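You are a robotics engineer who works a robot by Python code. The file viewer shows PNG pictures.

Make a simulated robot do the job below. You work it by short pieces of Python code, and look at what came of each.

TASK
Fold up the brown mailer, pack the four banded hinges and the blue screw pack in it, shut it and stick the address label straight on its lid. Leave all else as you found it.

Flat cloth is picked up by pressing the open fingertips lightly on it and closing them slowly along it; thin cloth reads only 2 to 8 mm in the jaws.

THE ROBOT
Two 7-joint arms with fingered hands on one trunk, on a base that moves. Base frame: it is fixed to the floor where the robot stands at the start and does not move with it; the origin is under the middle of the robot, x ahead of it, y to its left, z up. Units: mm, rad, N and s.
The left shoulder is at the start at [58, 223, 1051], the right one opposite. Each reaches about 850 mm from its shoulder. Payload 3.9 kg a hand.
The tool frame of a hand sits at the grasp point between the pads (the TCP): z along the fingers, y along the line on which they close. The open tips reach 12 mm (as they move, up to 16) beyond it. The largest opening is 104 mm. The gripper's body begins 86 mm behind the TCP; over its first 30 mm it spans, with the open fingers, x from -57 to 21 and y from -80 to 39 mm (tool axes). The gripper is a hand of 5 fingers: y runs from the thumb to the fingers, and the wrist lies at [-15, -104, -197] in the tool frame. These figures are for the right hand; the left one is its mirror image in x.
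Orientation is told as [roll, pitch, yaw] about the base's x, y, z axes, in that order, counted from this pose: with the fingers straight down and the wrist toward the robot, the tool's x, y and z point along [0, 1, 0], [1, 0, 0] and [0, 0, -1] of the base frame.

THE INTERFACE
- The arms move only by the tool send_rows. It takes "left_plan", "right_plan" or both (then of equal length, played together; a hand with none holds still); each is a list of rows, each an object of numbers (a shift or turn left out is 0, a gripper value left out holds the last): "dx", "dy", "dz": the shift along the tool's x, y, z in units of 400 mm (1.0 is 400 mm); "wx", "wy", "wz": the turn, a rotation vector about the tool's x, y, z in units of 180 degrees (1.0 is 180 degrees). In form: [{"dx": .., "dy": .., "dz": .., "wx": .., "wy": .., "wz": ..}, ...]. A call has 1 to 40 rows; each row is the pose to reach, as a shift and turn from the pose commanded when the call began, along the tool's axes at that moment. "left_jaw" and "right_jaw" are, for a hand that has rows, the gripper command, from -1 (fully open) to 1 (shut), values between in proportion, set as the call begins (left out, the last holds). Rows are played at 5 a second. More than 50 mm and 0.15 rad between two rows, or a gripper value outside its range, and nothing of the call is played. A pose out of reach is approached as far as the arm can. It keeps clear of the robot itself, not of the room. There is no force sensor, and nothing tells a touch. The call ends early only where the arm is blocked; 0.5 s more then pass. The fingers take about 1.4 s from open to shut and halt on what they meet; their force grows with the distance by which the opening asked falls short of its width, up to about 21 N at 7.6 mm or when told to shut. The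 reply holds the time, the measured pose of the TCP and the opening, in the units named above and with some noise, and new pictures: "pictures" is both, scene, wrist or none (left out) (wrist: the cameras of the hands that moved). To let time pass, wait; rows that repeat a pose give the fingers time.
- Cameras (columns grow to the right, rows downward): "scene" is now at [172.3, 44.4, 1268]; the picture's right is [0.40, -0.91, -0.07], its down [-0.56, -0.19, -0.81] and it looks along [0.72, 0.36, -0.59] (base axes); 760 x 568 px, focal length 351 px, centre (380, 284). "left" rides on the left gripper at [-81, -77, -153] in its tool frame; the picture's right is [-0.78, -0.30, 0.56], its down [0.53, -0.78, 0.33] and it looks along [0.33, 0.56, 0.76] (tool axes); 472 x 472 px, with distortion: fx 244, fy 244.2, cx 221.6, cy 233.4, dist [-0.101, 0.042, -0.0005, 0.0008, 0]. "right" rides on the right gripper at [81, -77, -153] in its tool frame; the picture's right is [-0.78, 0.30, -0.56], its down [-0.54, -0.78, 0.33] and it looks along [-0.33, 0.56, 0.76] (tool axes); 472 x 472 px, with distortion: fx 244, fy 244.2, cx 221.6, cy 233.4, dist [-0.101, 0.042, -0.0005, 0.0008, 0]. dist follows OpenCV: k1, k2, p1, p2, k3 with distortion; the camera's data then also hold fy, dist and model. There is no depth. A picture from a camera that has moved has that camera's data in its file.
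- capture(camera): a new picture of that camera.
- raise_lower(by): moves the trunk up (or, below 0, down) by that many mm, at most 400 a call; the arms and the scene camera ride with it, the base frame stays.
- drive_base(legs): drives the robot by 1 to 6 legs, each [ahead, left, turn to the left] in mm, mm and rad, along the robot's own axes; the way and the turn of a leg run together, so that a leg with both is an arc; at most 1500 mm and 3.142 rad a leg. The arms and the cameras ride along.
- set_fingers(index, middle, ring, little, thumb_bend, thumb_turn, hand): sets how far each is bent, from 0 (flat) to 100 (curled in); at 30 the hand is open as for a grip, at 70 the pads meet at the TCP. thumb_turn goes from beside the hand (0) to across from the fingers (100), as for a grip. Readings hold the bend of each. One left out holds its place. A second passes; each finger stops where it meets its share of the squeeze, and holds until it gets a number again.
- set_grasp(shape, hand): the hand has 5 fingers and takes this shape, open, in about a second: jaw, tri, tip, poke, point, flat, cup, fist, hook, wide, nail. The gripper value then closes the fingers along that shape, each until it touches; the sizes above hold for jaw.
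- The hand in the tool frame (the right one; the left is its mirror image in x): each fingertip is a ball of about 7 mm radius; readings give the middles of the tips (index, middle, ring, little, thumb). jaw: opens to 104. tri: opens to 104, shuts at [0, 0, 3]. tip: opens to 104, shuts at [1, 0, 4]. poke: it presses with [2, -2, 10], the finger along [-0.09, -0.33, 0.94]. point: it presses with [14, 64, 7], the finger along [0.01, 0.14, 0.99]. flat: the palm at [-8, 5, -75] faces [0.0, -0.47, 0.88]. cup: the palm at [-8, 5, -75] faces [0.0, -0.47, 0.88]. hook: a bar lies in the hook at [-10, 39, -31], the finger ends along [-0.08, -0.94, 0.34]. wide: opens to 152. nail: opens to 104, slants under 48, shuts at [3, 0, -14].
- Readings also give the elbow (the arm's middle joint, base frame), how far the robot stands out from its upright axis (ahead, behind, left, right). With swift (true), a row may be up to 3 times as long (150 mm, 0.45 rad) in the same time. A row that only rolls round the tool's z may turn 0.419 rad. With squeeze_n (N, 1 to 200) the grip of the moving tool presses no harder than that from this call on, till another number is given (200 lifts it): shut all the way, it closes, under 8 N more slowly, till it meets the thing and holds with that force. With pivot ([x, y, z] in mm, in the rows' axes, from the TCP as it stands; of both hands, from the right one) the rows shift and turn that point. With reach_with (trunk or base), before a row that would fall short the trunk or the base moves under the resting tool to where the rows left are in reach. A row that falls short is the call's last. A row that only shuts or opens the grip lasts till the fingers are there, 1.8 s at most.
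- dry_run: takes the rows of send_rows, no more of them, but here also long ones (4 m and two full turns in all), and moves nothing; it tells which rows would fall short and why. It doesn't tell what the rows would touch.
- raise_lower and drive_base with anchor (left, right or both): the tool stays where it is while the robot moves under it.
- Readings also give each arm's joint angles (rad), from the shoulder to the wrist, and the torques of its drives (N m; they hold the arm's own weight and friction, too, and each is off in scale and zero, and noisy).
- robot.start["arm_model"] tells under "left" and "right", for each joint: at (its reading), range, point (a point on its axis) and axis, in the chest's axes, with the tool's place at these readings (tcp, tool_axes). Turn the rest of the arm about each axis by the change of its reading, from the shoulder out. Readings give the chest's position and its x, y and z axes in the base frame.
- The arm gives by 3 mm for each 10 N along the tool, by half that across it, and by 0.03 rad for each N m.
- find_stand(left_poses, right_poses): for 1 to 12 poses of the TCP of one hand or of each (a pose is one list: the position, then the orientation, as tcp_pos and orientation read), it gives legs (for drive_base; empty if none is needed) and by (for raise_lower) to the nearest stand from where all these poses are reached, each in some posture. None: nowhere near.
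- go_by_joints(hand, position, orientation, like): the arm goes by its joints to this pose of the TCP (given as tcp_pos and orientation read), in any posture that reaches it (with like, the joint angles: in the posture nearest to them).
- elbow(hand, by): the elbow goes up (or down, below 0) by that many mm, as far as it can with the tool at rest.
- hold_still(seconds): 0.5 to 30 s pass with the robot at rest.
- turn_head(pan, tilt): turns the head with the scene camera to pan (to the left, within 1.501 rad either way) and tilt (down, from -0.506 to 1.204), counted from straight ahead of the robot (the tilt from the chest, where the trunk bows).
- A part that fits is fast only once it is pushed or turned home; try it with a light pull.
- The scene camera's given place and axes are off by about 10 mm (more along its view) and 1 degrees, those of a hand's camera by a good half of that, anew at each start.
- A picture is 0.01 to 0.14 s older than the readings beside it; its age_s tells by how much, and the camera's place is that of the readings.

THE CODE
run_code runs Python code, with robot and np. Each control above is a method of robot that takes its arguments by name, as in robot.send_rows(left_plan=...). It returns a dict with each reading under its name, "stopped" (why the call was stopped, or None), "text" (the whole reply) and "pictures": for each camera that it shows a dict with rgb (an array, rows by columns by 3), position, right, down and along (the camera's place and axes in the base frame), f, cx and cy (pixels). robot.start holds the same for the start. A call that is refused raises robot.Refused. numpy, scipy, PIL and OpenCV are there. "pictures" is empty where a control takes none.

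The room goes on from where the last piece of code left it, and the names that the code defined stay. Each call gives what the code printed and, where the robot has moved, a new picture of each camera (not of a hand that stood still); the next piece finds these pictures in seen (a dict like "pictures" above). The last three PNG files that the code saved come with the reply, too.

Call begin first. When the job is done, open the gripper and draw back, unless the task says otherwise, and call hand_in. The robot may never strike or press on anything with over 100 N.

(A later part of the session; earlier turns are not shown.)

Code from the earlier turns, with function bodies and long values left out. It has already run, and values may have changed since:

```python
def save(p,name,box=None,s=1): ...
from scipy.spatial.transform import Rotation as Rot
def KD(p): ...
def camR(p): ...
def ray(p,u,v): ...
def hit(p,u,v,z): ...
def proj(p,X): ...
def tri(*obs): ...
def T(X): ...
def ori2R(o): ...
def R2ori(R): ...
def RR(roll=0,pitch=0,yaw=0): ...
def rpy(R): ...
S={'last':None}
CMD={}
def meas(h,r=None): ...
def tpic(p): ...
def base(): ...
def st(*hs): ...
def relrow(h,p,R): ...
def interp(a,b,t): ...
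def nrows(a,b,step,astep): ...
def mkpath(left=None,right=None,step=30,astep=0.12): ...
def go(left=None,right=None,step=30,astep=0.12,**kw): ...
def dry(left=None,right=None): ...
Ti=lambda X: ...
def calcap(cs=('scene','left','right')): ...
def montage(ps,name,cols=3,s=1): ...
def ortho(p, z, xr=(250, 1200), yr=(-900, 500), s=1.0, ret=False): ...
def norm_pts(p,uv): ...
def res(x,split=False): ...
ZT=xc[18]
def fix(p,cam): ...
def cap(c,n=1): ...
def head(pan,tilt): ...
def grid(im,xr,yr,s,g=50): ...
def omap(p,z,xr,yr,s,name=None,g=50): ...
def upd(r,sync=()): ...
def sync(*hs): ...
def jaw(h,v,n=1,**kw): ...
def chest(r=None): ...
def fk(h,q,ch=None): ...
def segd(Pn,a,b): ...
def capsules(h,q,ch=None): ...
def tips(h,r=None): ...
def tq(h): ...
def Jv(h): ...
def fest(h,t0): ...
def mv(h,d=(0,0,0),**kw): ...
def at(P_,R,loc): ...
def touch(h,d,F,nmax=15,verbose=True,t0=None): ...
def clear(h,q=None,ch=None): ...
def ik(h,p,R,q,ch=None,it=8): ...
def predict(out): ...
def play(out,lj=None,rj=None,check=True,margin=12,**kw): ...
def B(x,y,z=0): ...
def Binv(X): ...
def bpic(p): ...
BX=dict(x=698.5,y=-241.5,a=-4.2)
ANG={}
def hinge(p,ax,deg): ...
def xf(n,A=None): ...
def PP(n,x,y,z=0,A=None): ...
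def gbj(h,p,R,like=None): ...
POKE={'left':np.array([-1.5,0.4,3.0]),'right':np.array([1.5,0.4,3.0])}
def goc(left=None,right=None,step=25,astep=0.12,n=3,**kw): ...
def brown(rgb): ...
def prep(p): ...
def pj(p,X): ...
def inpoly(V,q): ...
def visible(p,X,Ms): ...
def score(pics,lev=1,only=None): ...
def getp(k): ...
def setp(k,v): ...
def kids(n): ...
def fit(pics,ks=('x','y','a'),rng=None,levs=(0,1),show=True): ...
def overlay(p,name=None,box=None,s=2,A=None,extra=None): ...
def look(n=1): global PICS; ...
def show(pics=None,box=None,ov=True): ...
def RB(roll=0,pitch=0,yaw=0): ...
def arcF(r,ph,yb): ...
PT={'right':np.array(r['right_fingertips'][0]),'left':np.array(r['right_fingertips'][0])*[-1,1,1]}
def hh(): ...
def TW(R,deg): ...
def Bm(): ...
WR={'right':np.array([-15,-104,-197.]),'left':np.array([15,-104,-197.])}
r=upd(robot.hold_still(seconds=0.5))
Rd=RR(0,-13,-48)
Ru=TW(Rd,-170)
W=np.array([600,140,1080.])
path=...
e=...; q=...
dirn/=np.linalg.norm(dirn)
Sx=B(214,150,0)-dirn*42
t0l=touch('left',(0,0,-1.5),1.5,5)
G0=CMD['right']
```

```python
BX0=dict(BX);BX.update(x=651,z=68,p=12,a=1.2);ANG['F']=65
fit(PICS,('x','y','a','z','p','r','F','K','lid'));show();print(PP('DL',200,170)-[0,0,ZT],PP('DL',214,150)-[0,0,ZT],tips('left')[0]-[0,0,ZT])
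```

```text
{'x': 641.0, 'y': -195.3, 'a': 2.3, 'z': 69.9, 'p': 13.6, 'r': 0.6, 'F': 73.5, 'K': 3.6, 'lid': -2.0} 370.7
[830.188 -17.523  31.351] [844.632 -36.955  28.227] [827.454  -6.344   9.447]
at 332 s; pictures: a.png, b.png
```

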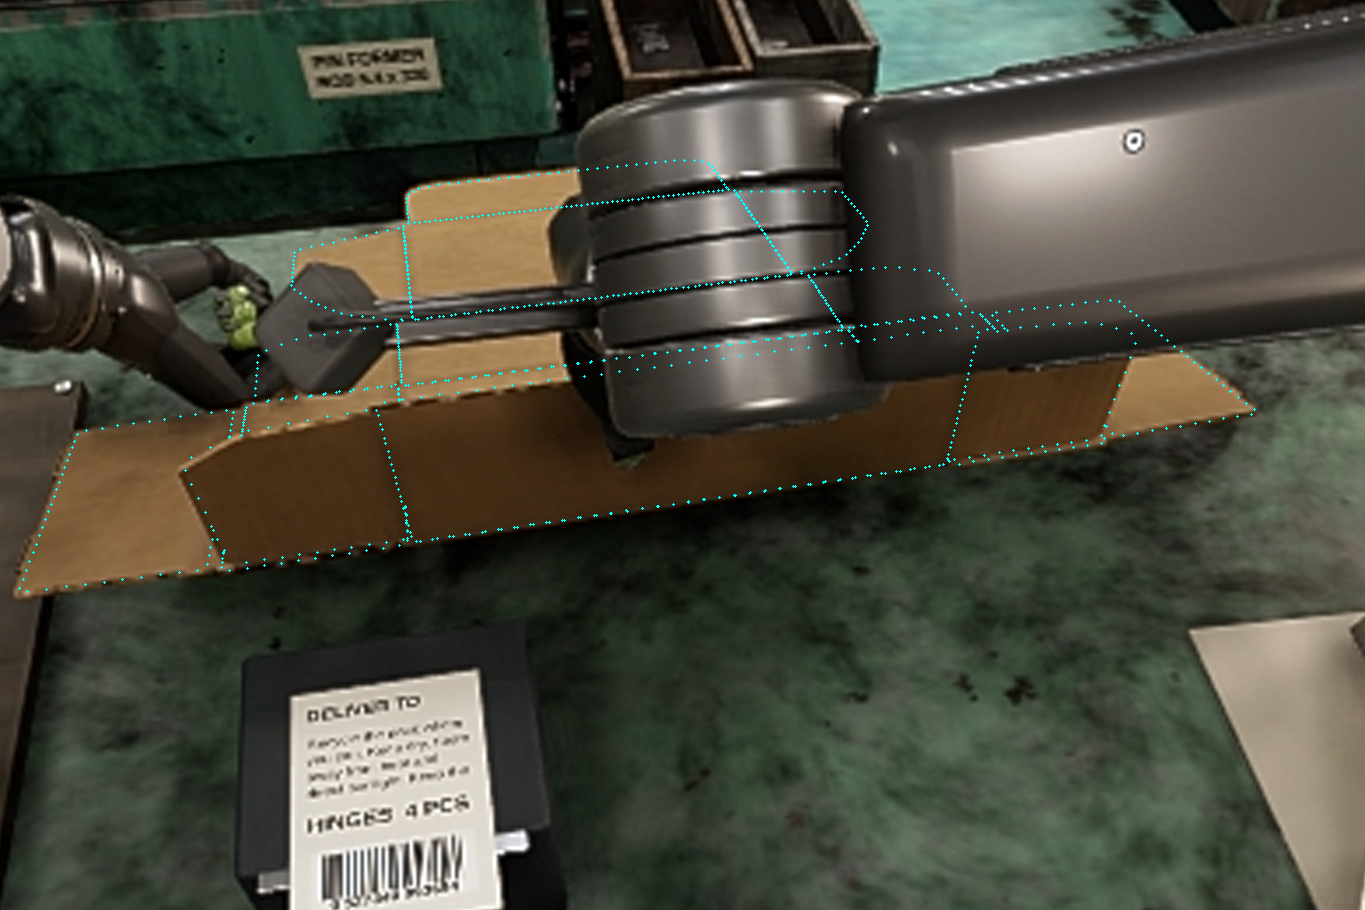

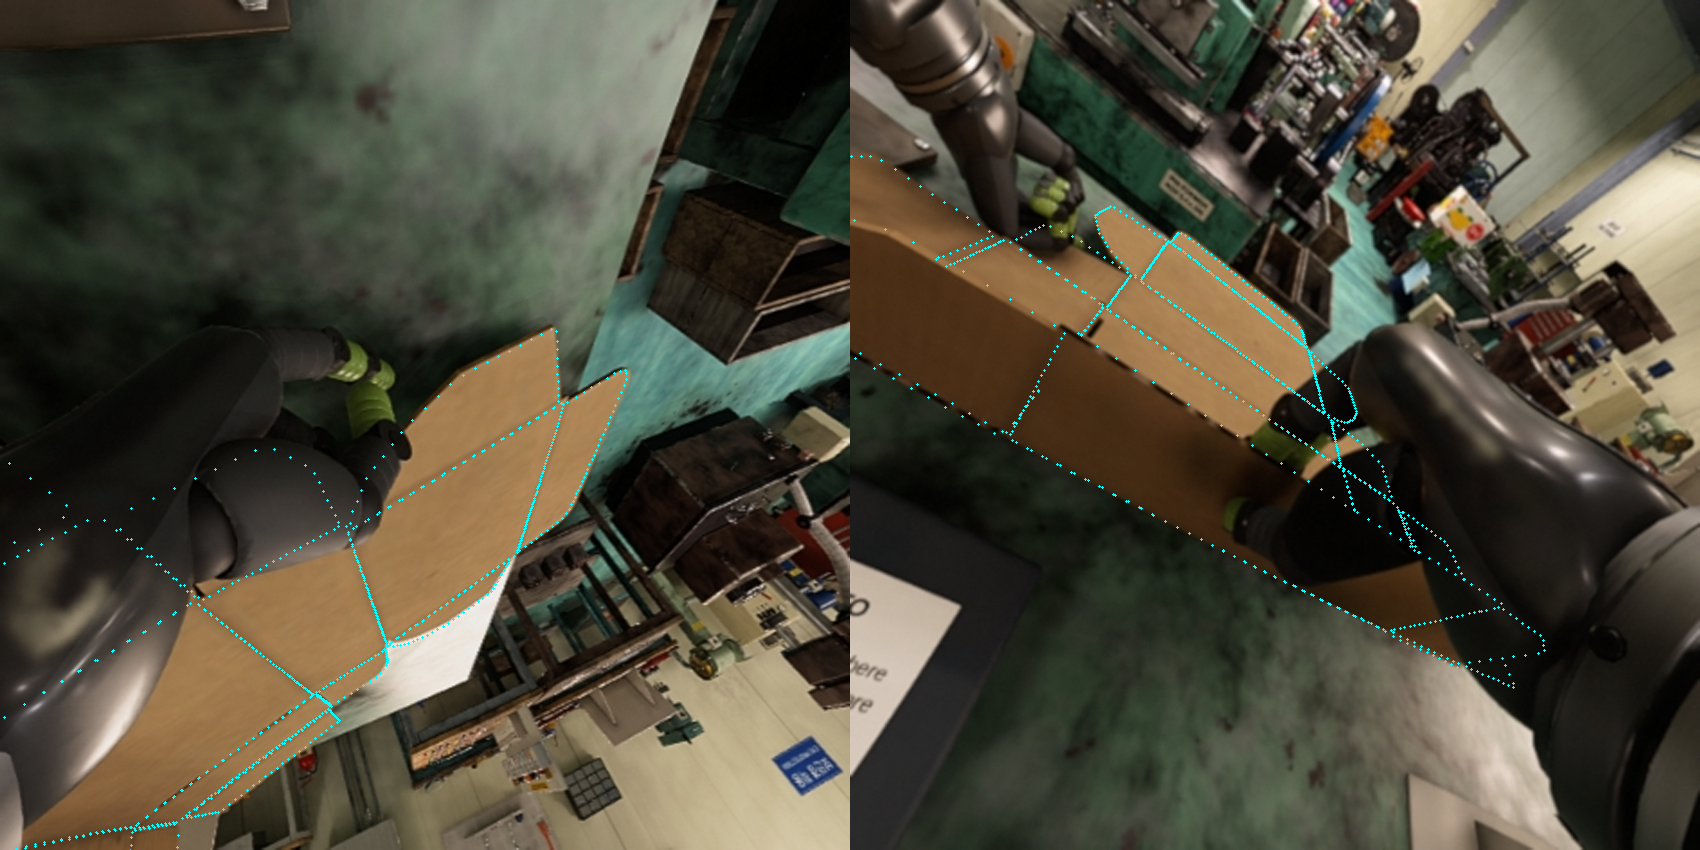

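```python
go(right=(G0[0]+[7,0,64],RR(0,-13,0.0)),step=8)
mv('left',dirn*42+[0,0,0.5],step=6);print(fest('left',t0l),tips('left')[0]);ims=[cap('left'),cap('right')]
go(right=(G0[0]+[0,0,-4],RR(0,-9,0)),step=10);print(fest('left',t0l),tips('left')[0])
BX.update(BX0);ANG.update(F=78,K=7,lid=0)
look();fit(PICS,('x','y','a','F','K','lid','DL'));show();montage(ims,'c.png',2,1.6)
```

```text
[-0.479  0.462 -0.683] [850.937 -40.274 808.522]
[-0.771  0.386 -1.045] [850.908 -40.105 808.223]
{'x': 646.4, 'y': -196.3, 'a': 0.5, 'F': 72.4, 'K': 7.7, 'lid': -2.5, 'DL': 2.4} 290.1
at 337 s; pictures: scene, right, left, a.png, b.png, c.png
```

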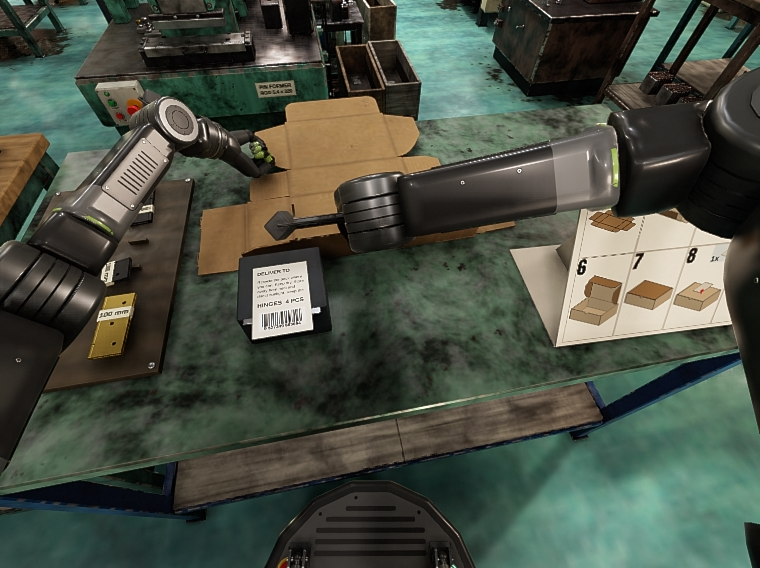

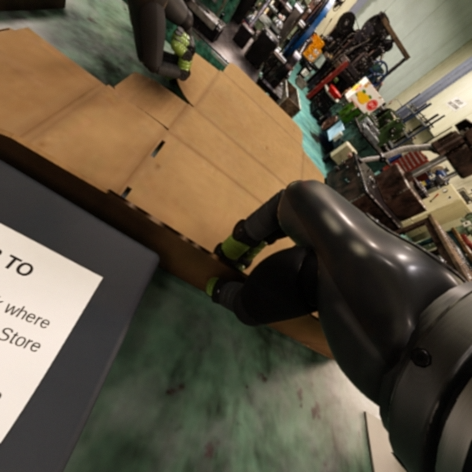

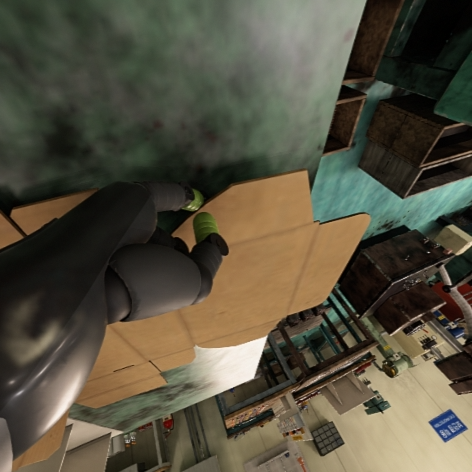

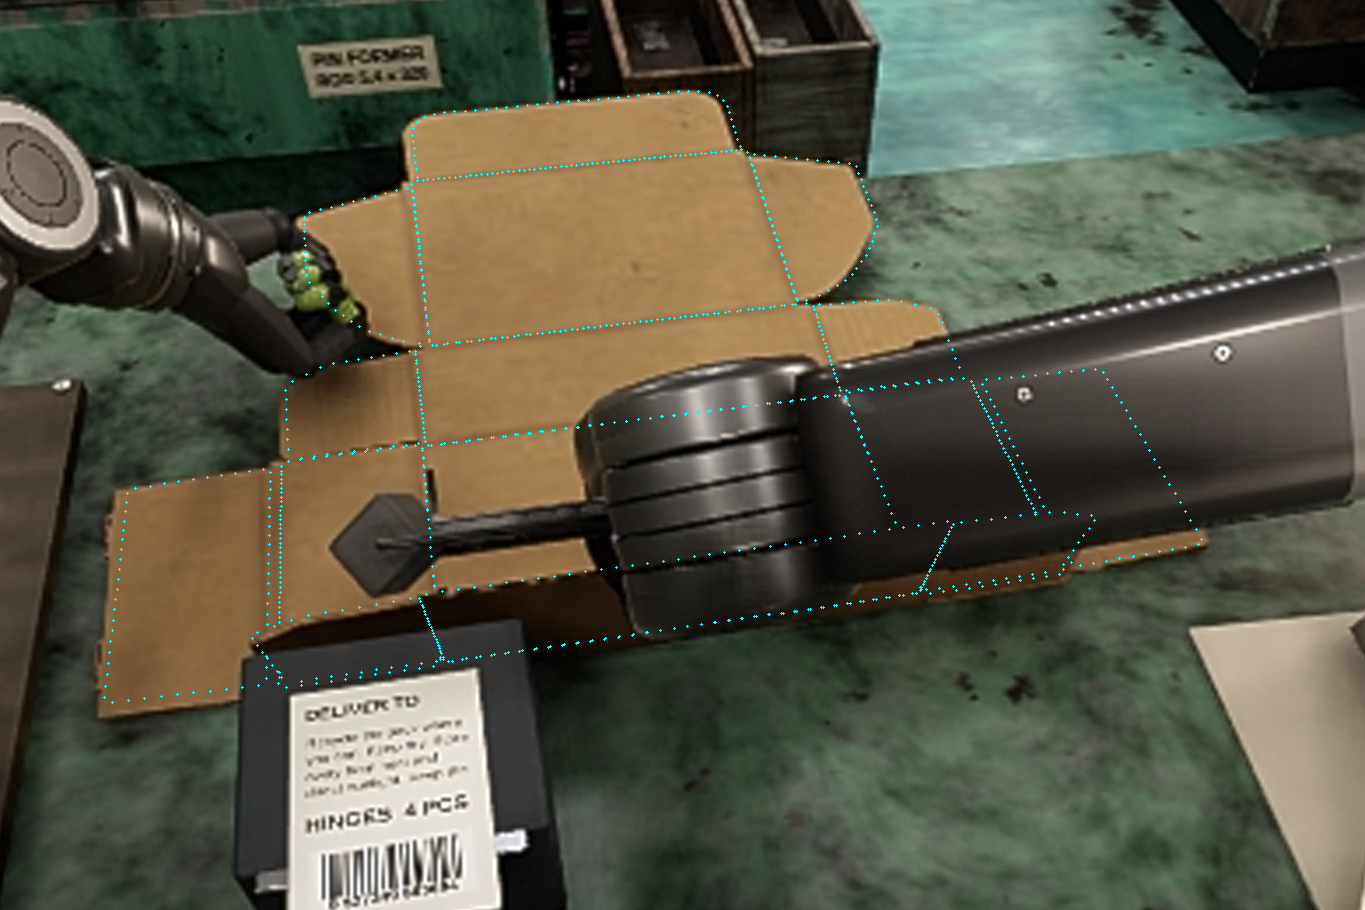

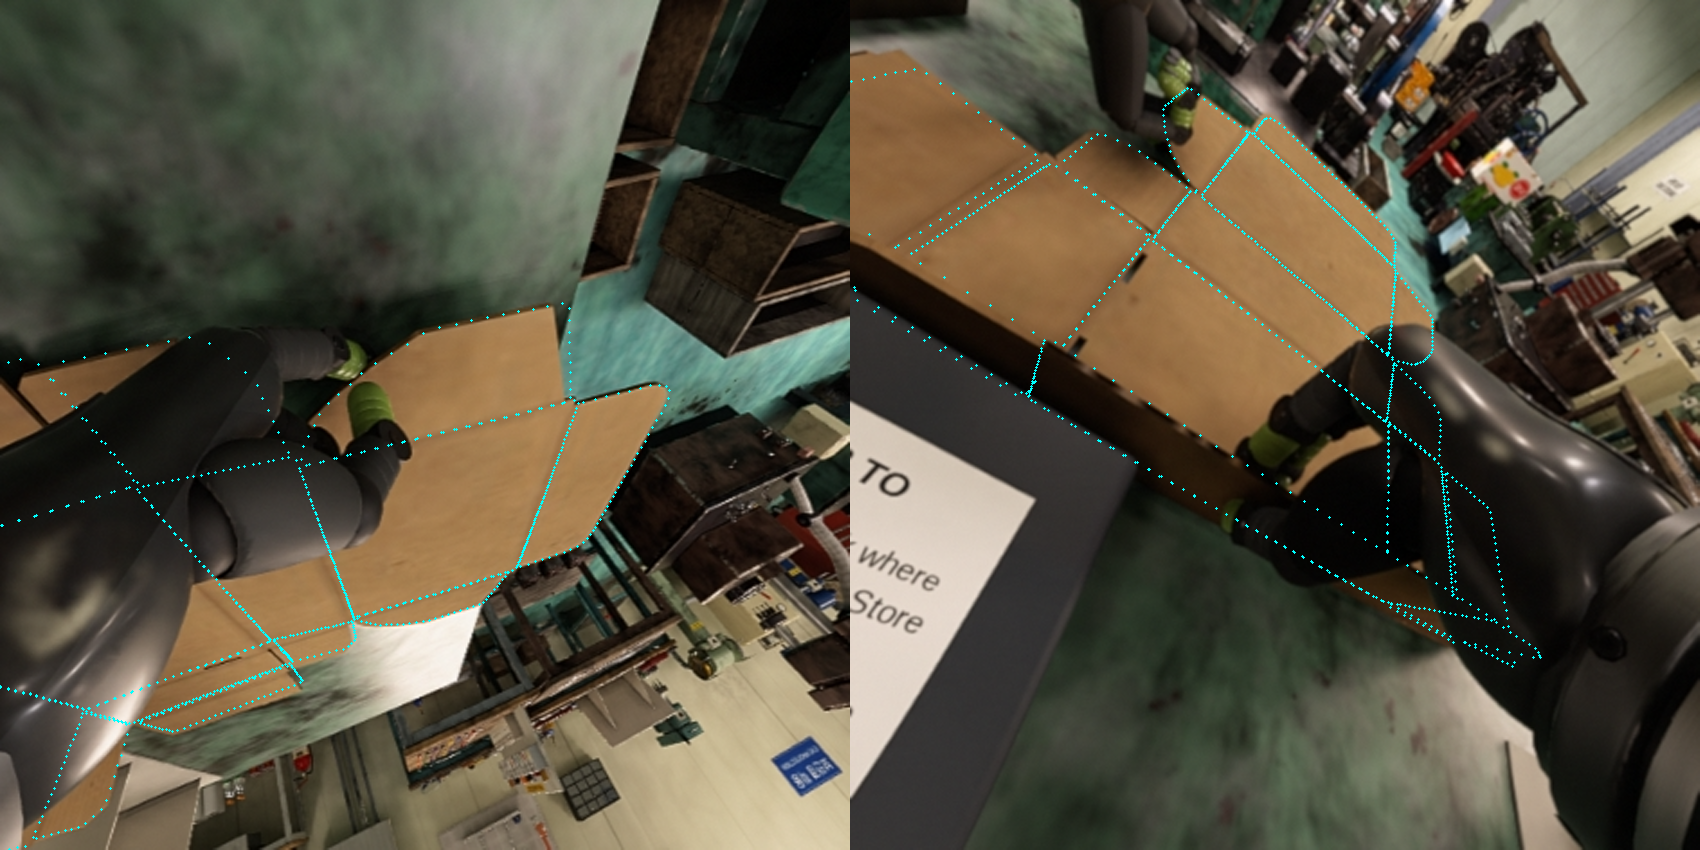

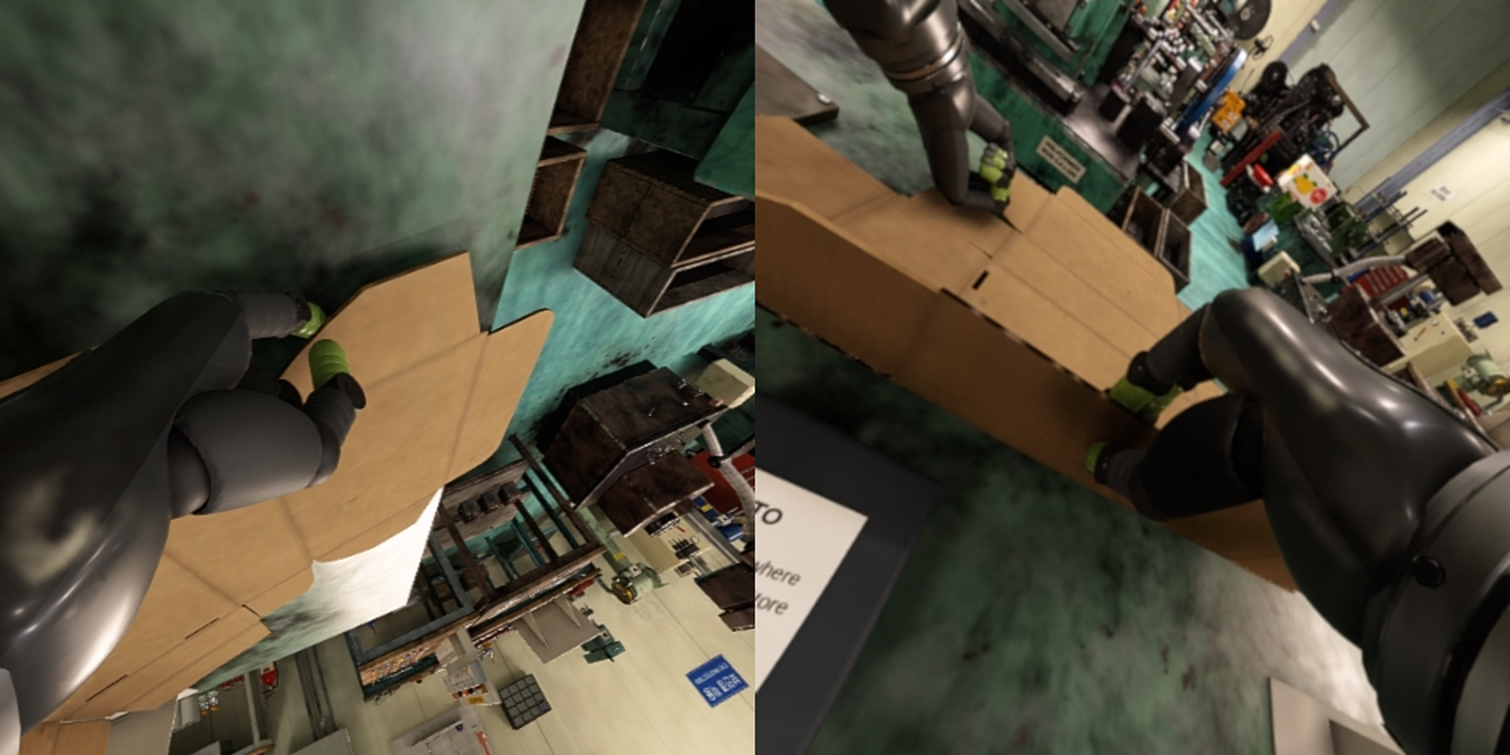

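```python
jaw('right',0.4,2)
goc(right=(CMD['right'][0]+[-8,0,70],None),n=4)
for tb,tt in[(0,0),(30,0),(60,0),(100,0),(0,50),(0,100),(30,50)]:
    upd(robot.set_fingers(thumb_bend=tb,thumb_turn=tt,hand='right'));r=upd(robot.hold_still(seconds=0.5));print(tb,tt,r['right_fingertips'][4])
upd(robot.set_grasp(shape='poke',hand='right'))
BX.update(x=637,y=-193,a=1)
Rr=RB(0,-5,-5)
goc(right=[at(B(20,0,120),Rr,POKE['right']),at(B(35,0,40),Rr,POKE['right'])],n=3);go(right=at(B(35,0,15),Rr,POKE['right']),step=5)
t0r=touch('right',(0,0,-2),8,8);print(clear('right'),hh())
look();fit(PICS,('x','y','a','F','K','lid','DL'));show()
```

```text
0 0 [28.8, -79.5, -10.1]
30 0 [65.3, -56.6, -16.6]
60 0 [79.2, -13.1, -30.7]
100 0 [39.0, 42.1, -51.8]
0 50 [93.1, -44.8, -41.7]
0 100 [26.3, -79.3, -9.1]
30 50 [63.4, -57.8, -15.8]
  [ 671.232 -193.839  814.397] [812.6 862.8 869.9 877.1 856.3] [ 0.6 -0.1 -0. ]
  [ 671.232 -193.839  812.397] [811.1 861.3 868.5 875.7 854.7] [-1.2  0.1  2.3]
  [ 671.232 -193.839  810.397] [810.8 860.9 868.  875.2 854.4] [-0.7  0.7  4.4]
  [ 671.232 -193.839  808.397] [810.6 860.2 867.3 874.5 853.7] [-2.1 -0.   8.5]
[48 73 58] 130
{'x': 637.7, 'y': -199.0, 'a': 0.7, 'F': 77.0, 'K': 4.6, 'lid': 0.6, 'DL': 9.1} 393.9
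at 363 s; pictures: scene, right, left, a.png, b.png
```

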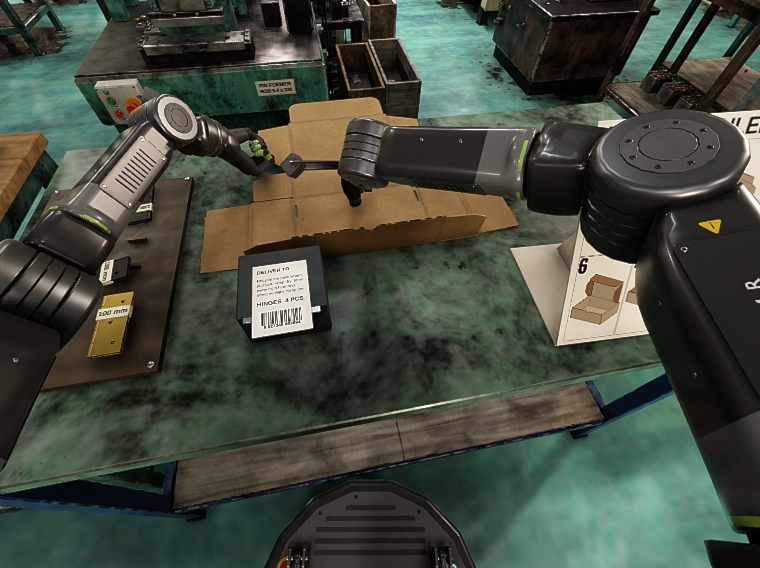

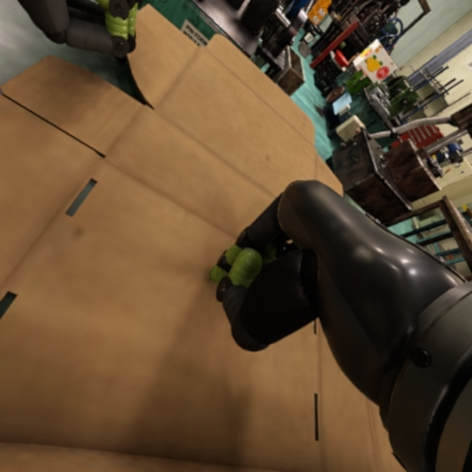

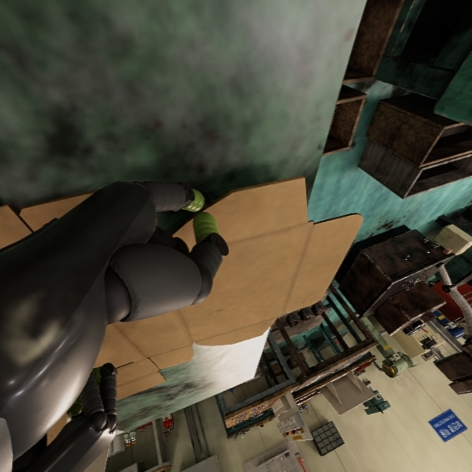

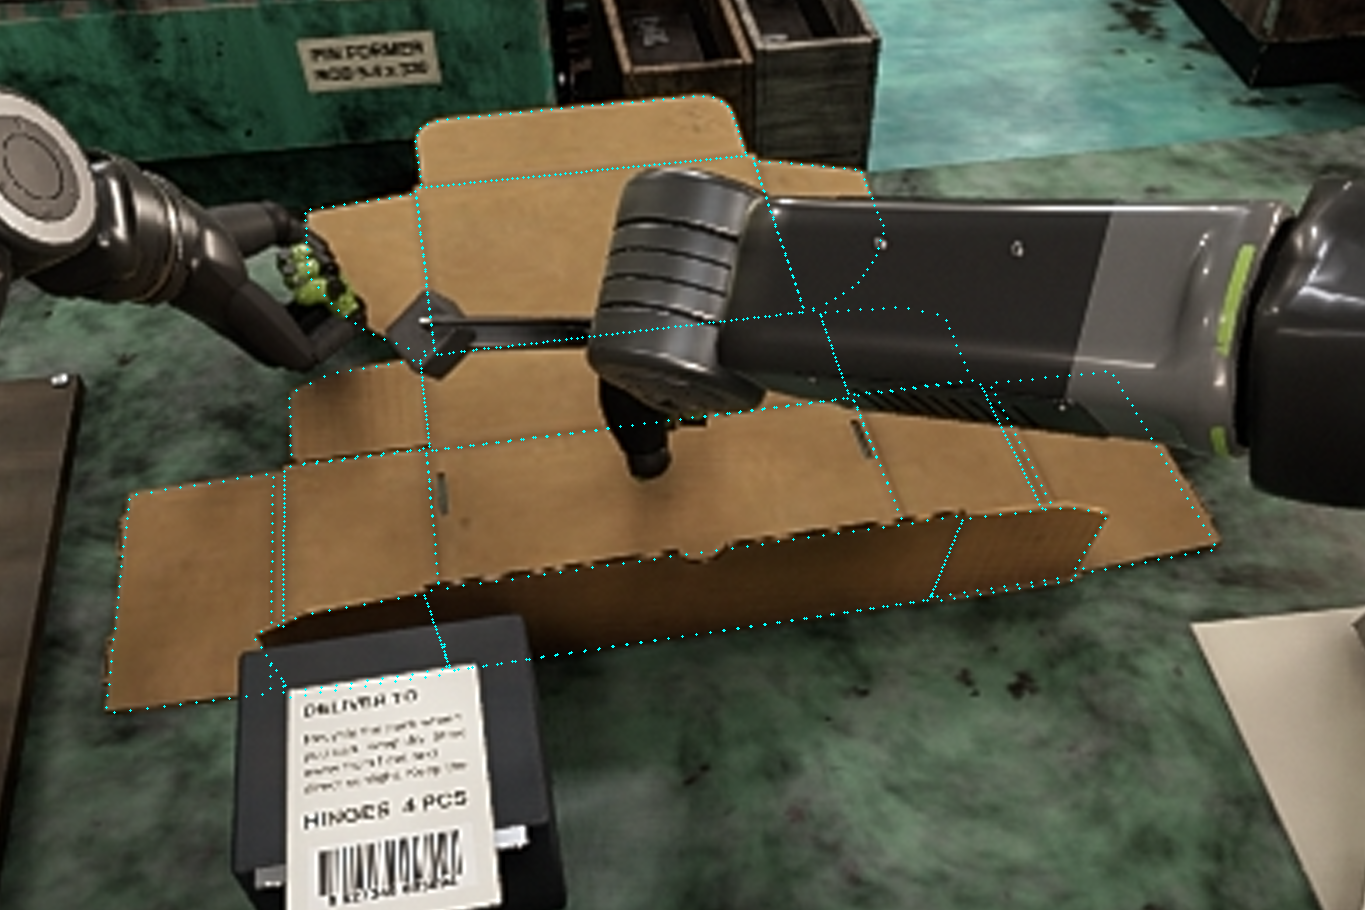

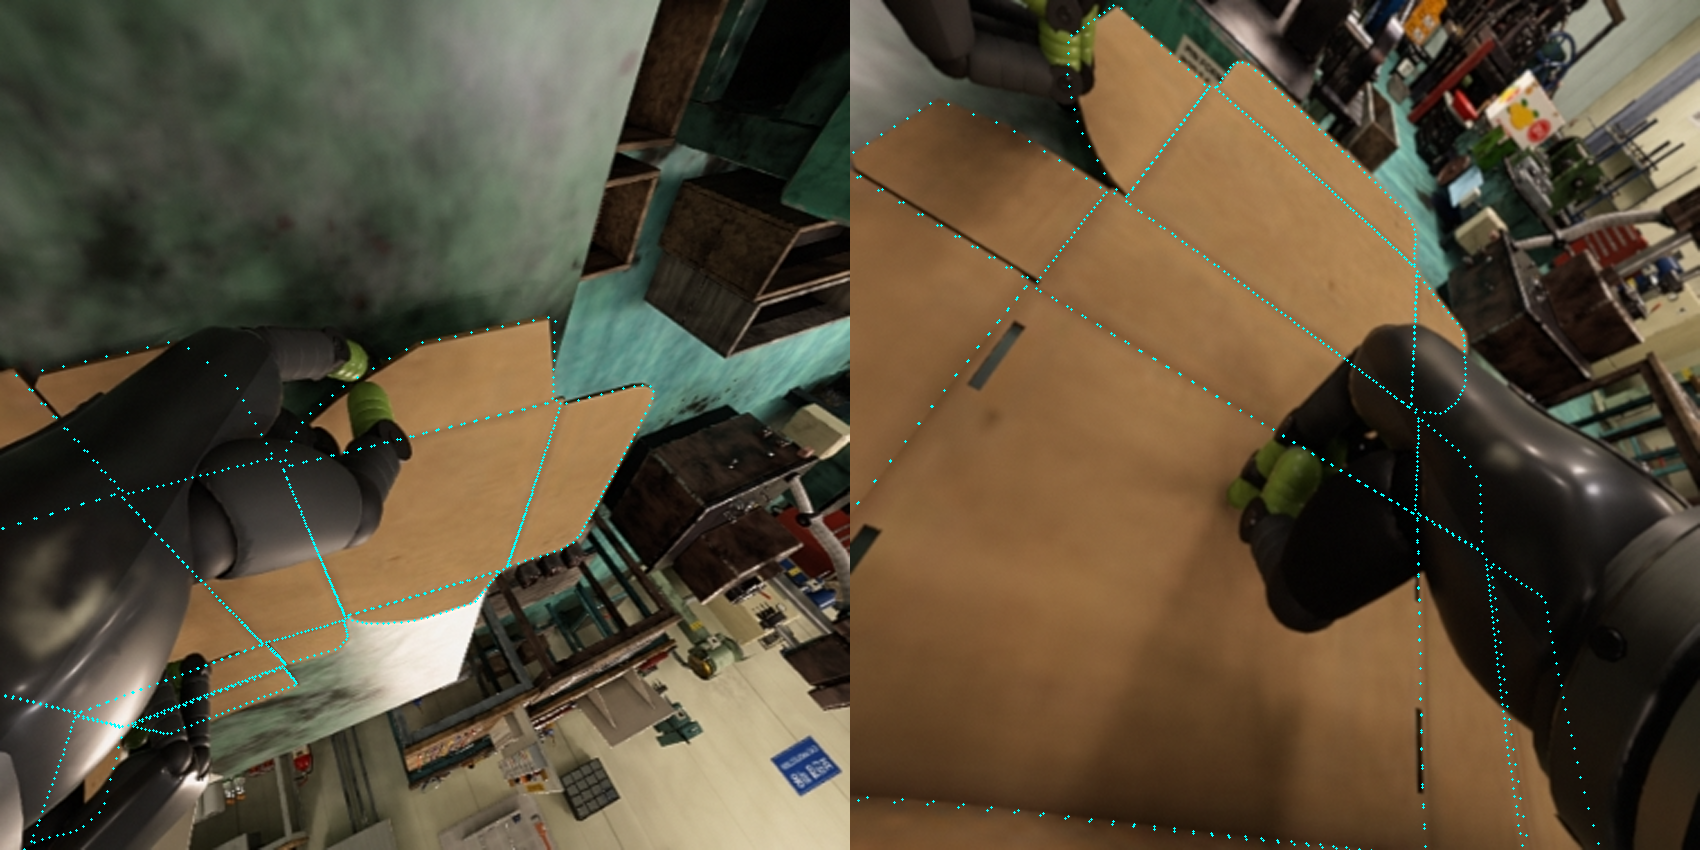

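```python
upd(robot.set_fingers(thumb_bend=60,thumb_turn=0,hand='left'))
def arcK(r,ph,yb): return B(81.5+r*np.cos(np.radians(ph)),yb,1+r*np.sin(np.radians(ph)))
def Rz(d): return Rot.from_euler('z',d,degrees=True).as_matrix()
def Ry(d): return Rot.from_euler('y',d,degrees=True).as_matrix()
def Rx(d): return Rot.from_euler('x',d,degrees=True).as_matrix()
print(Binv(tips('left')))
go(left=at(arcK(130,5,146),Ru,PT['left']),step=4)
for ph,yw in[(15,0),(28,-3),(40,-6)]:
    go(left=at(arcK(128,ph,146),Rz(yw)@Ru,PT['left']),step=8);print(Binv(tips('left')[0]),fest('left',t0l),fest('right',t0r))
look();ANG.update(lid=8,DL=15);fit(PICS,('x','y','a','K','lid','DL'),{'K':(10,50)});show()
```

```text
[[215.814 157.858  10.649]
 [158.747 180.742  79.307]
 [142.115 177.061  81.447]
 [129.777 173.87   78.609]
 [229.367 169.576  93.617]]
[206.461 146.052  32.303] [ 0.54   0.975 -2.901] [-1.203 -0.01   7.347]
[194.63  147.237  60.693] [-1.461  1.67  -3.096] [-0.879  0.131  7.026]
[179.931 148.145  81.016] [ 1.06  0.28 -3.79] [-2.043 -0.104  8.033]
{'x': 637.9, 'y': -199.1, 'a': 0.4, 'K': 30.3, 'lid': 4.9, 'DL': 35.8} 453.9
at 370 s; pictures: scene, left, a.png, b.png
```

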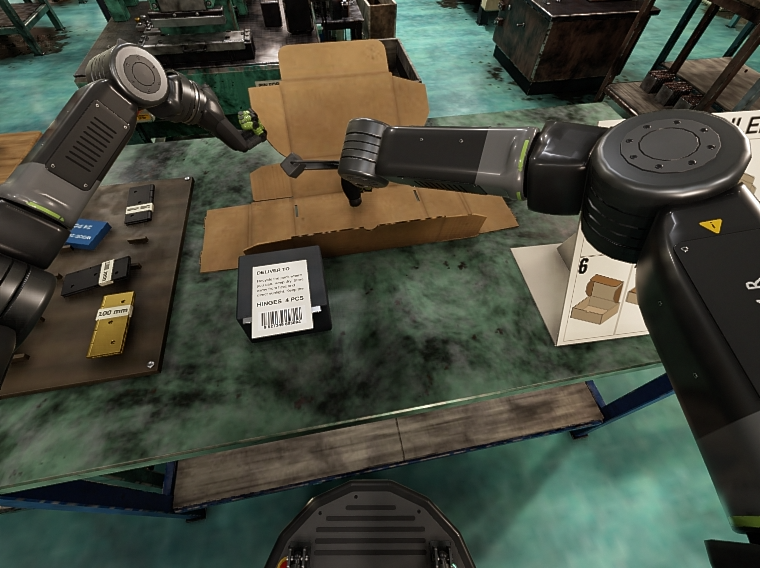

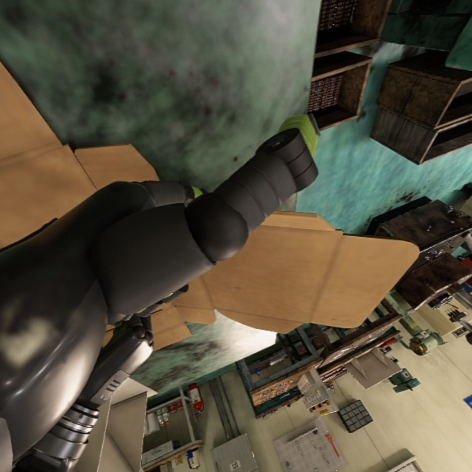

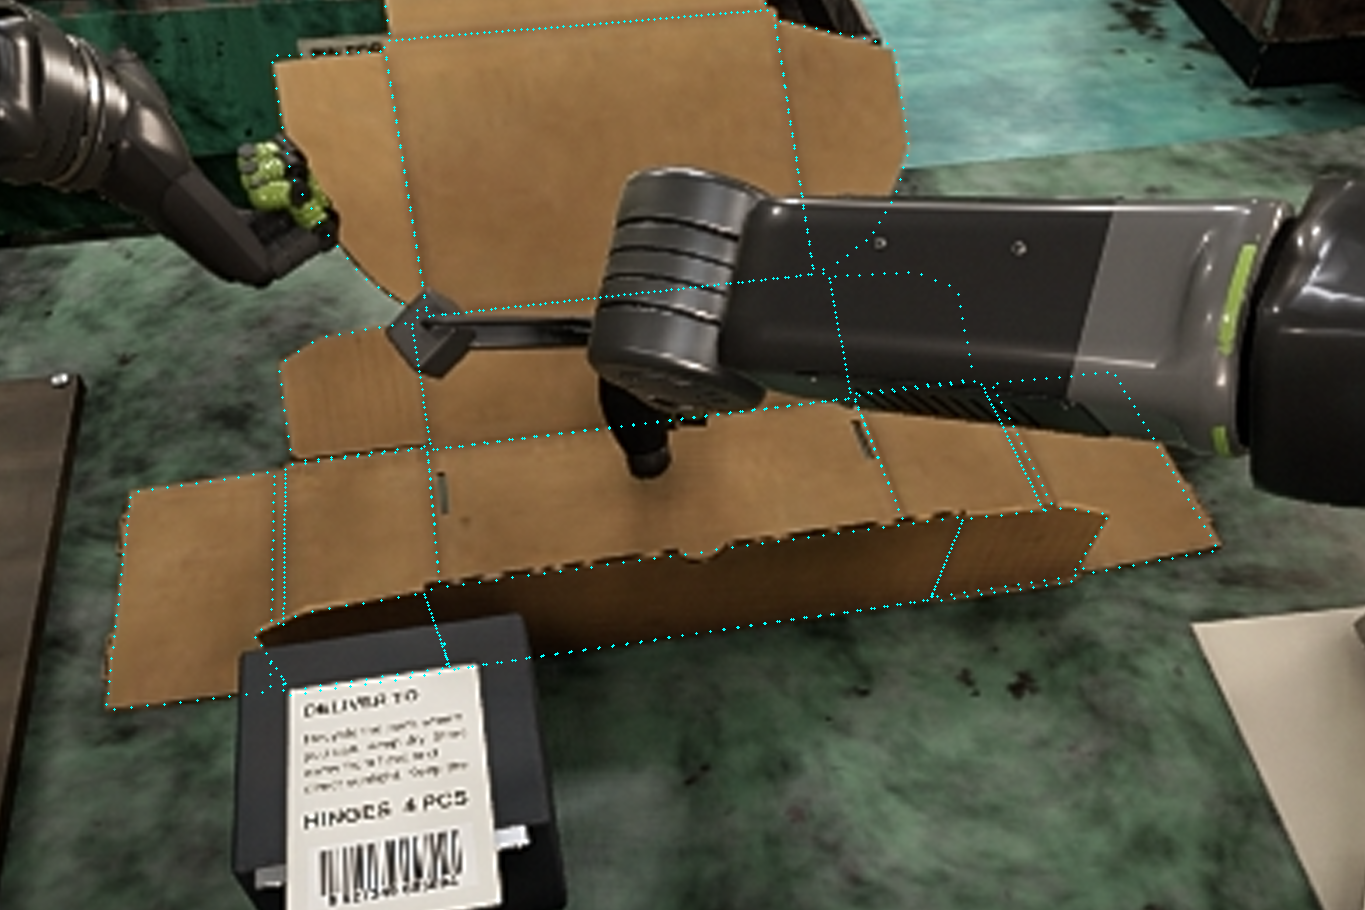

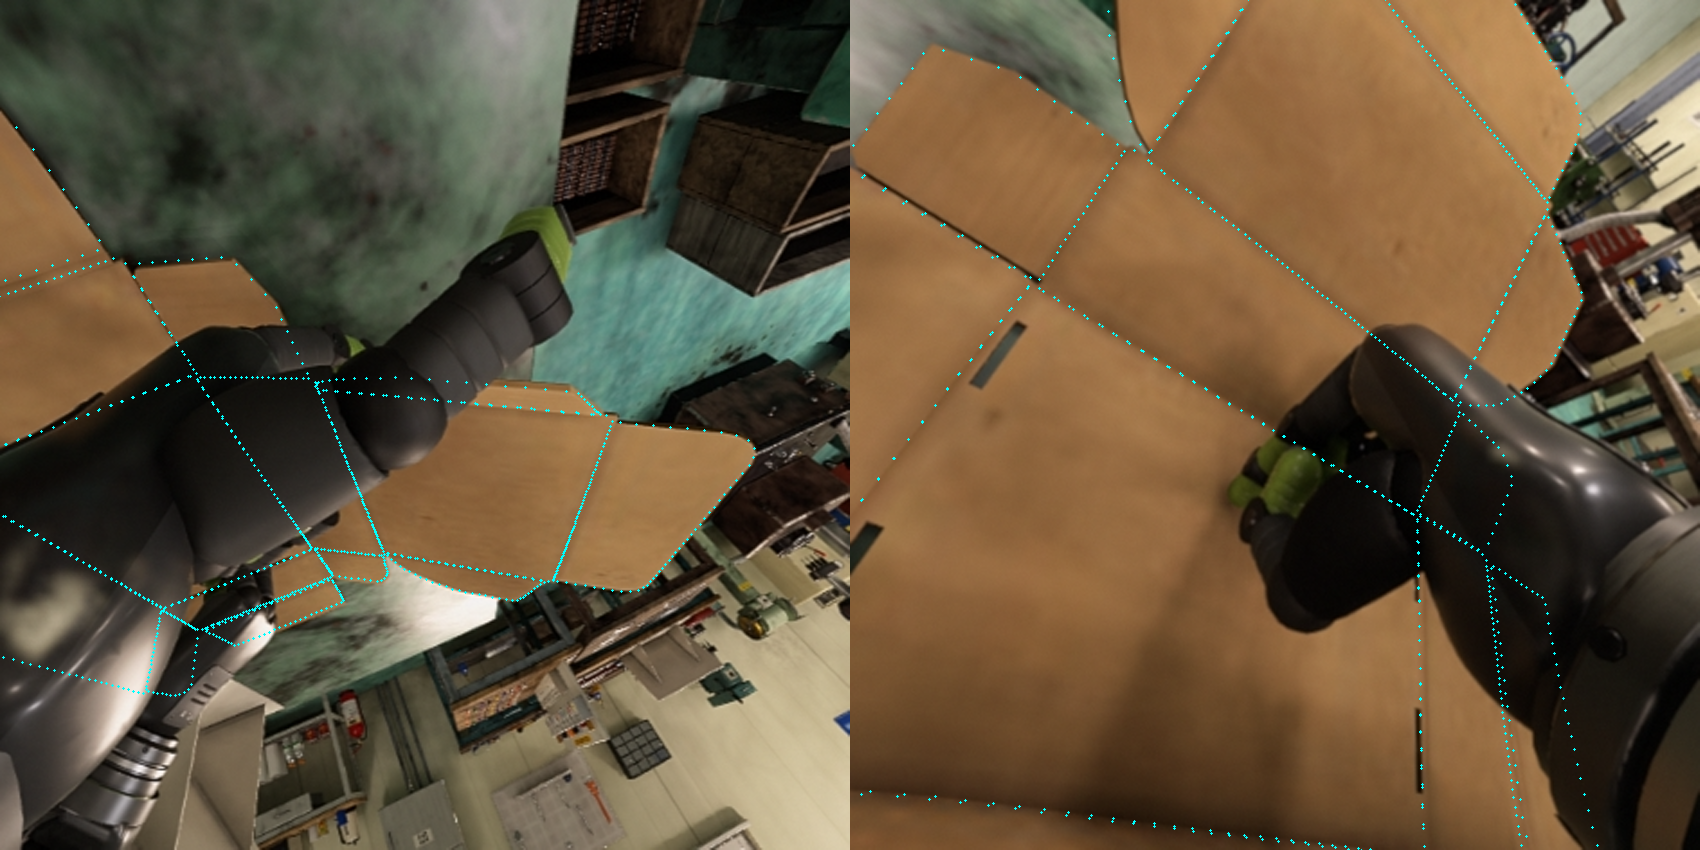

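```python
for r_,ph,y_,yw in[(124,41,134,-10),(120,46,124,-14),(120,58,122,-18)]:
    go(left=at(arcK(r_,ph,y_),Rz(yw)@Ru,PT['left']),step=6);print(Binv(tips('left')[0]),fest('left',t0l),fest('right',t0r))
SBOX=(170,0,560,300)
look();fit(PICS,('x','y','a','K','lid','DL'),{'K':(30,70),'DL':(0,60)});show()
```

```text
[179.599 139.103  82.376] [ 1.899  4.514 -1.176] [-1.528 -0.784  6.241]
[168.974 129.467  88.652] [ 2.466  3.432 -1.214] [-1.832 -0.992  6.282]
[146.287 122.085 104.091] [ 0.299 -0.112 -0.779] [-2.441 -0.759  8.52 ]
{'x': 637.3, 'y': -201.9, 'a': 0.0, 'K': 43.8, 'lid': 3.2, 'DL': 12.7} 279.8
at 374 s; pictures: scene, left, a.png, b.png
```

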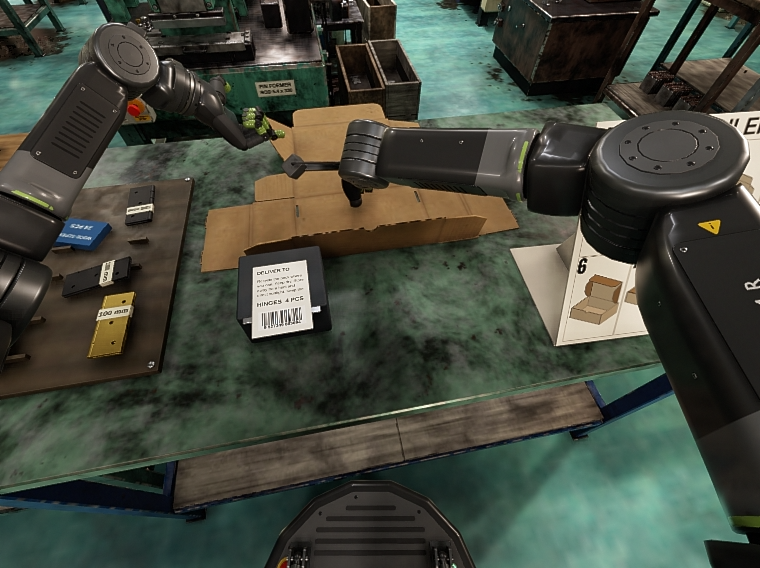

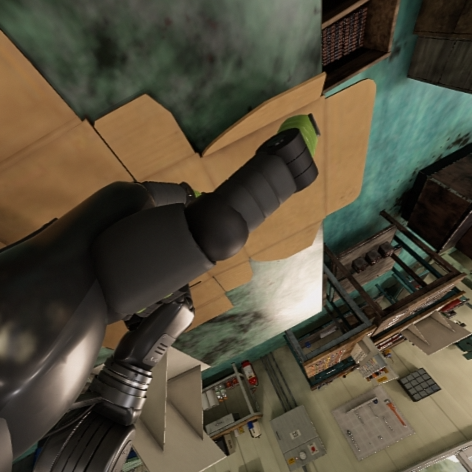

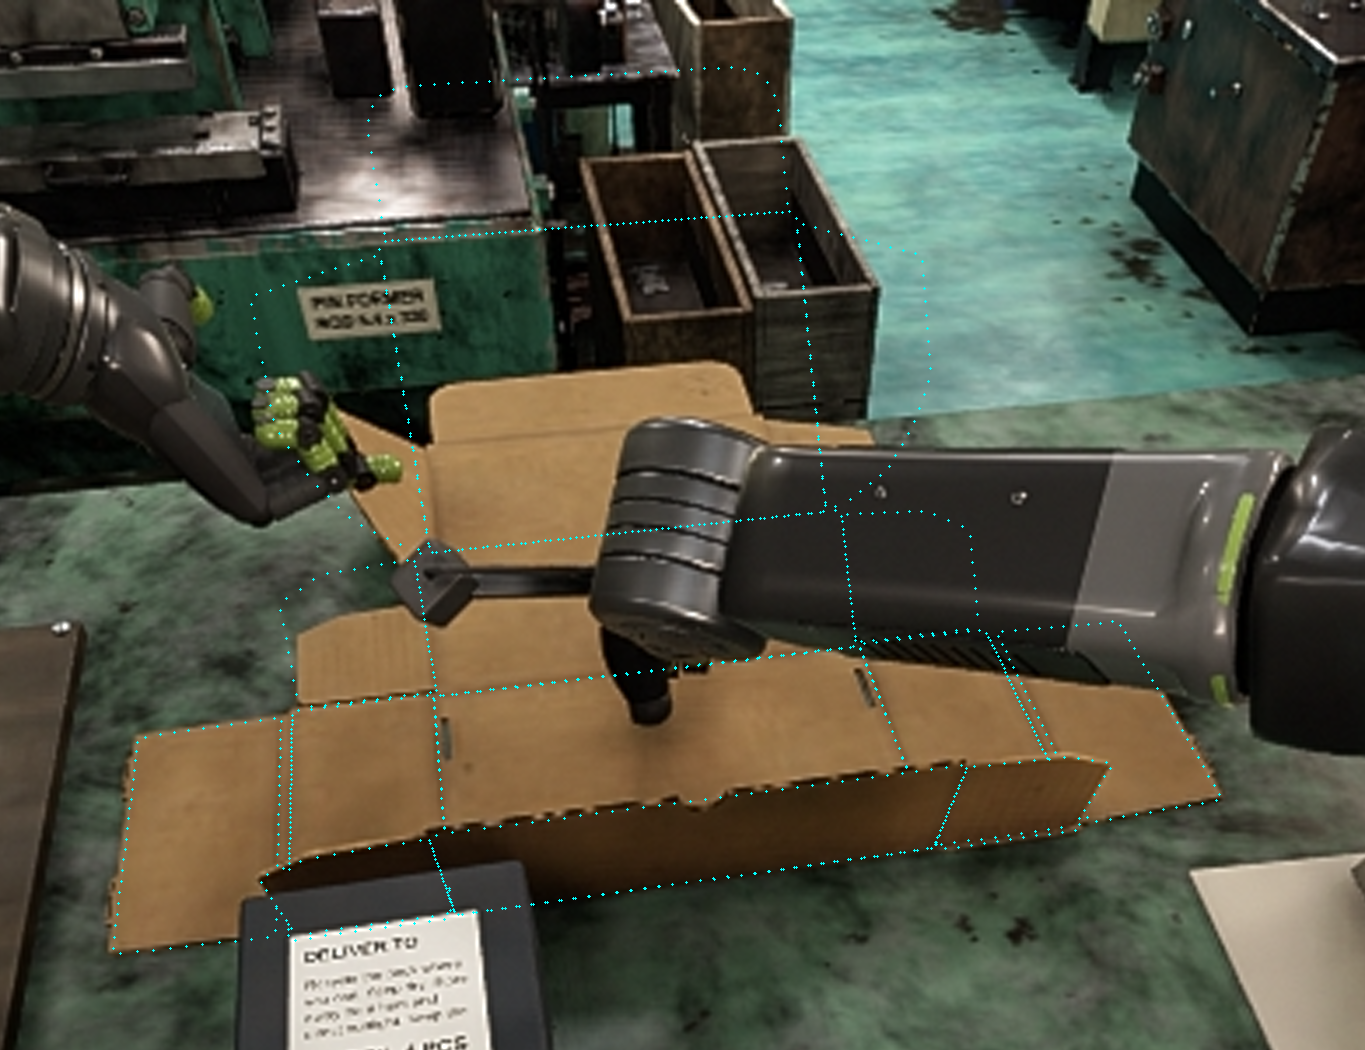

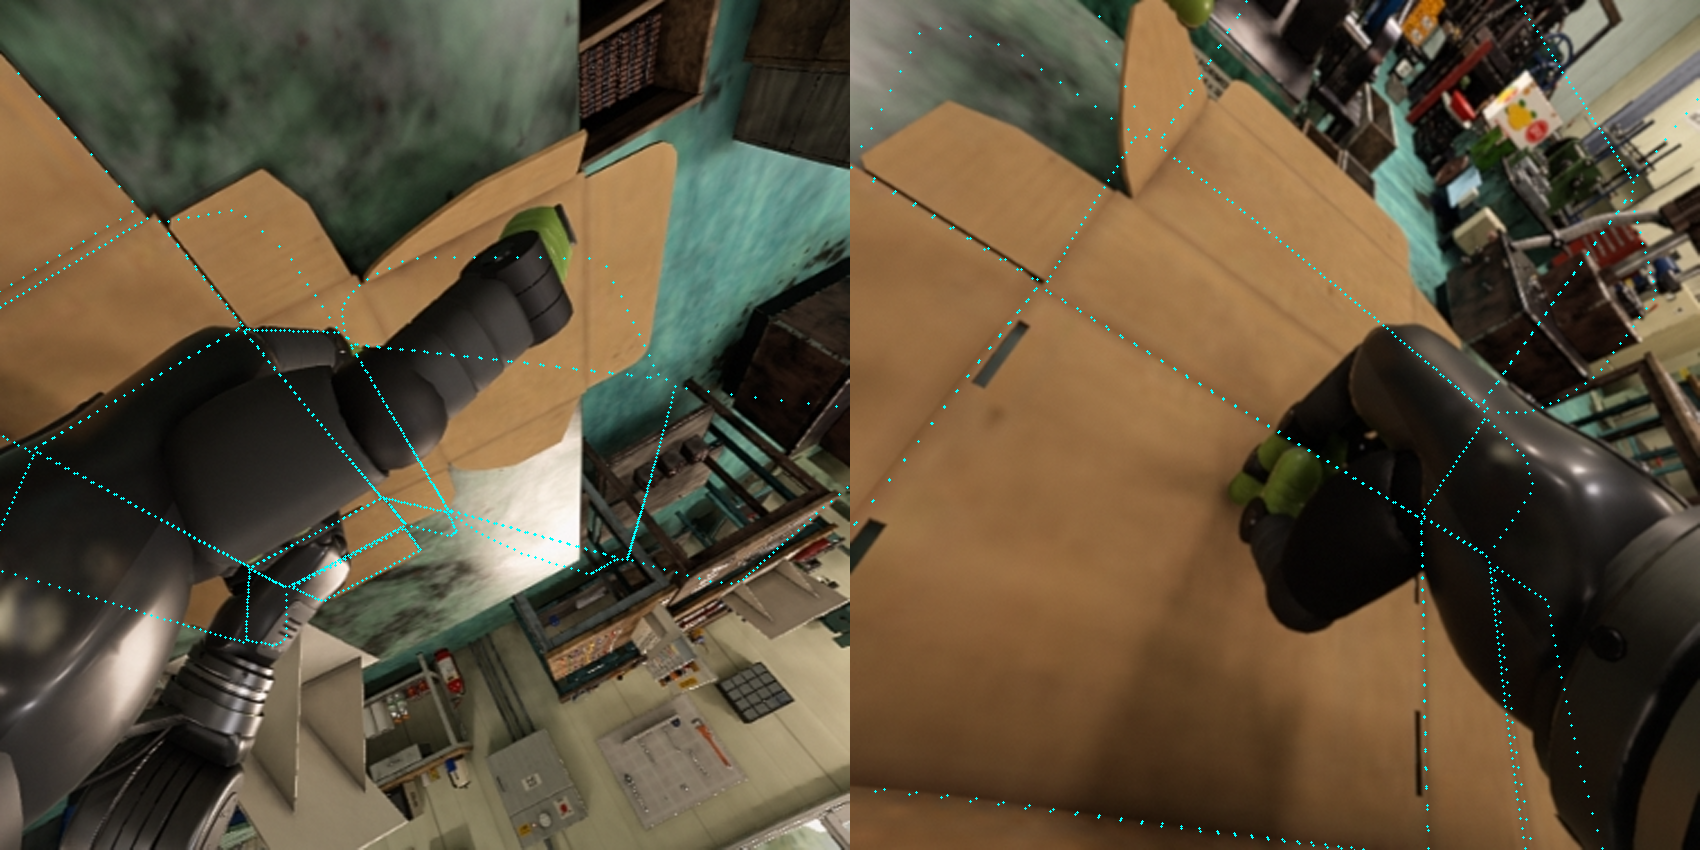

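```python
ANG.update(K=6,lid=0,DL=45)
fit(PICS,('x','y','a','K','lid','DL'),{'K':(0,20),'DL':(20,80)});show()
go(left=(CMD['left'][0]+[-70,90,60],None))
def Rzy(z,y):
    z=np.array(z,float);z/=np.linalg.norm(z);y=np.array(y,float);y-=z*(y@z);y/=np.linalg.norm(y);return np.c_[np.cross(y,z),y,z]
print(PP('DL',235,162)-[0,0,ZT])
```

```text
{'x': 636.9, 'y': -201.3, 'a': -0.1, 'K': 6.0, 'lid': -4.7, 'DL': 44.1} 450.4
[870.913 -53.129  44.282]
at 375 s; pictures: scene, left, a.png, b.png
```

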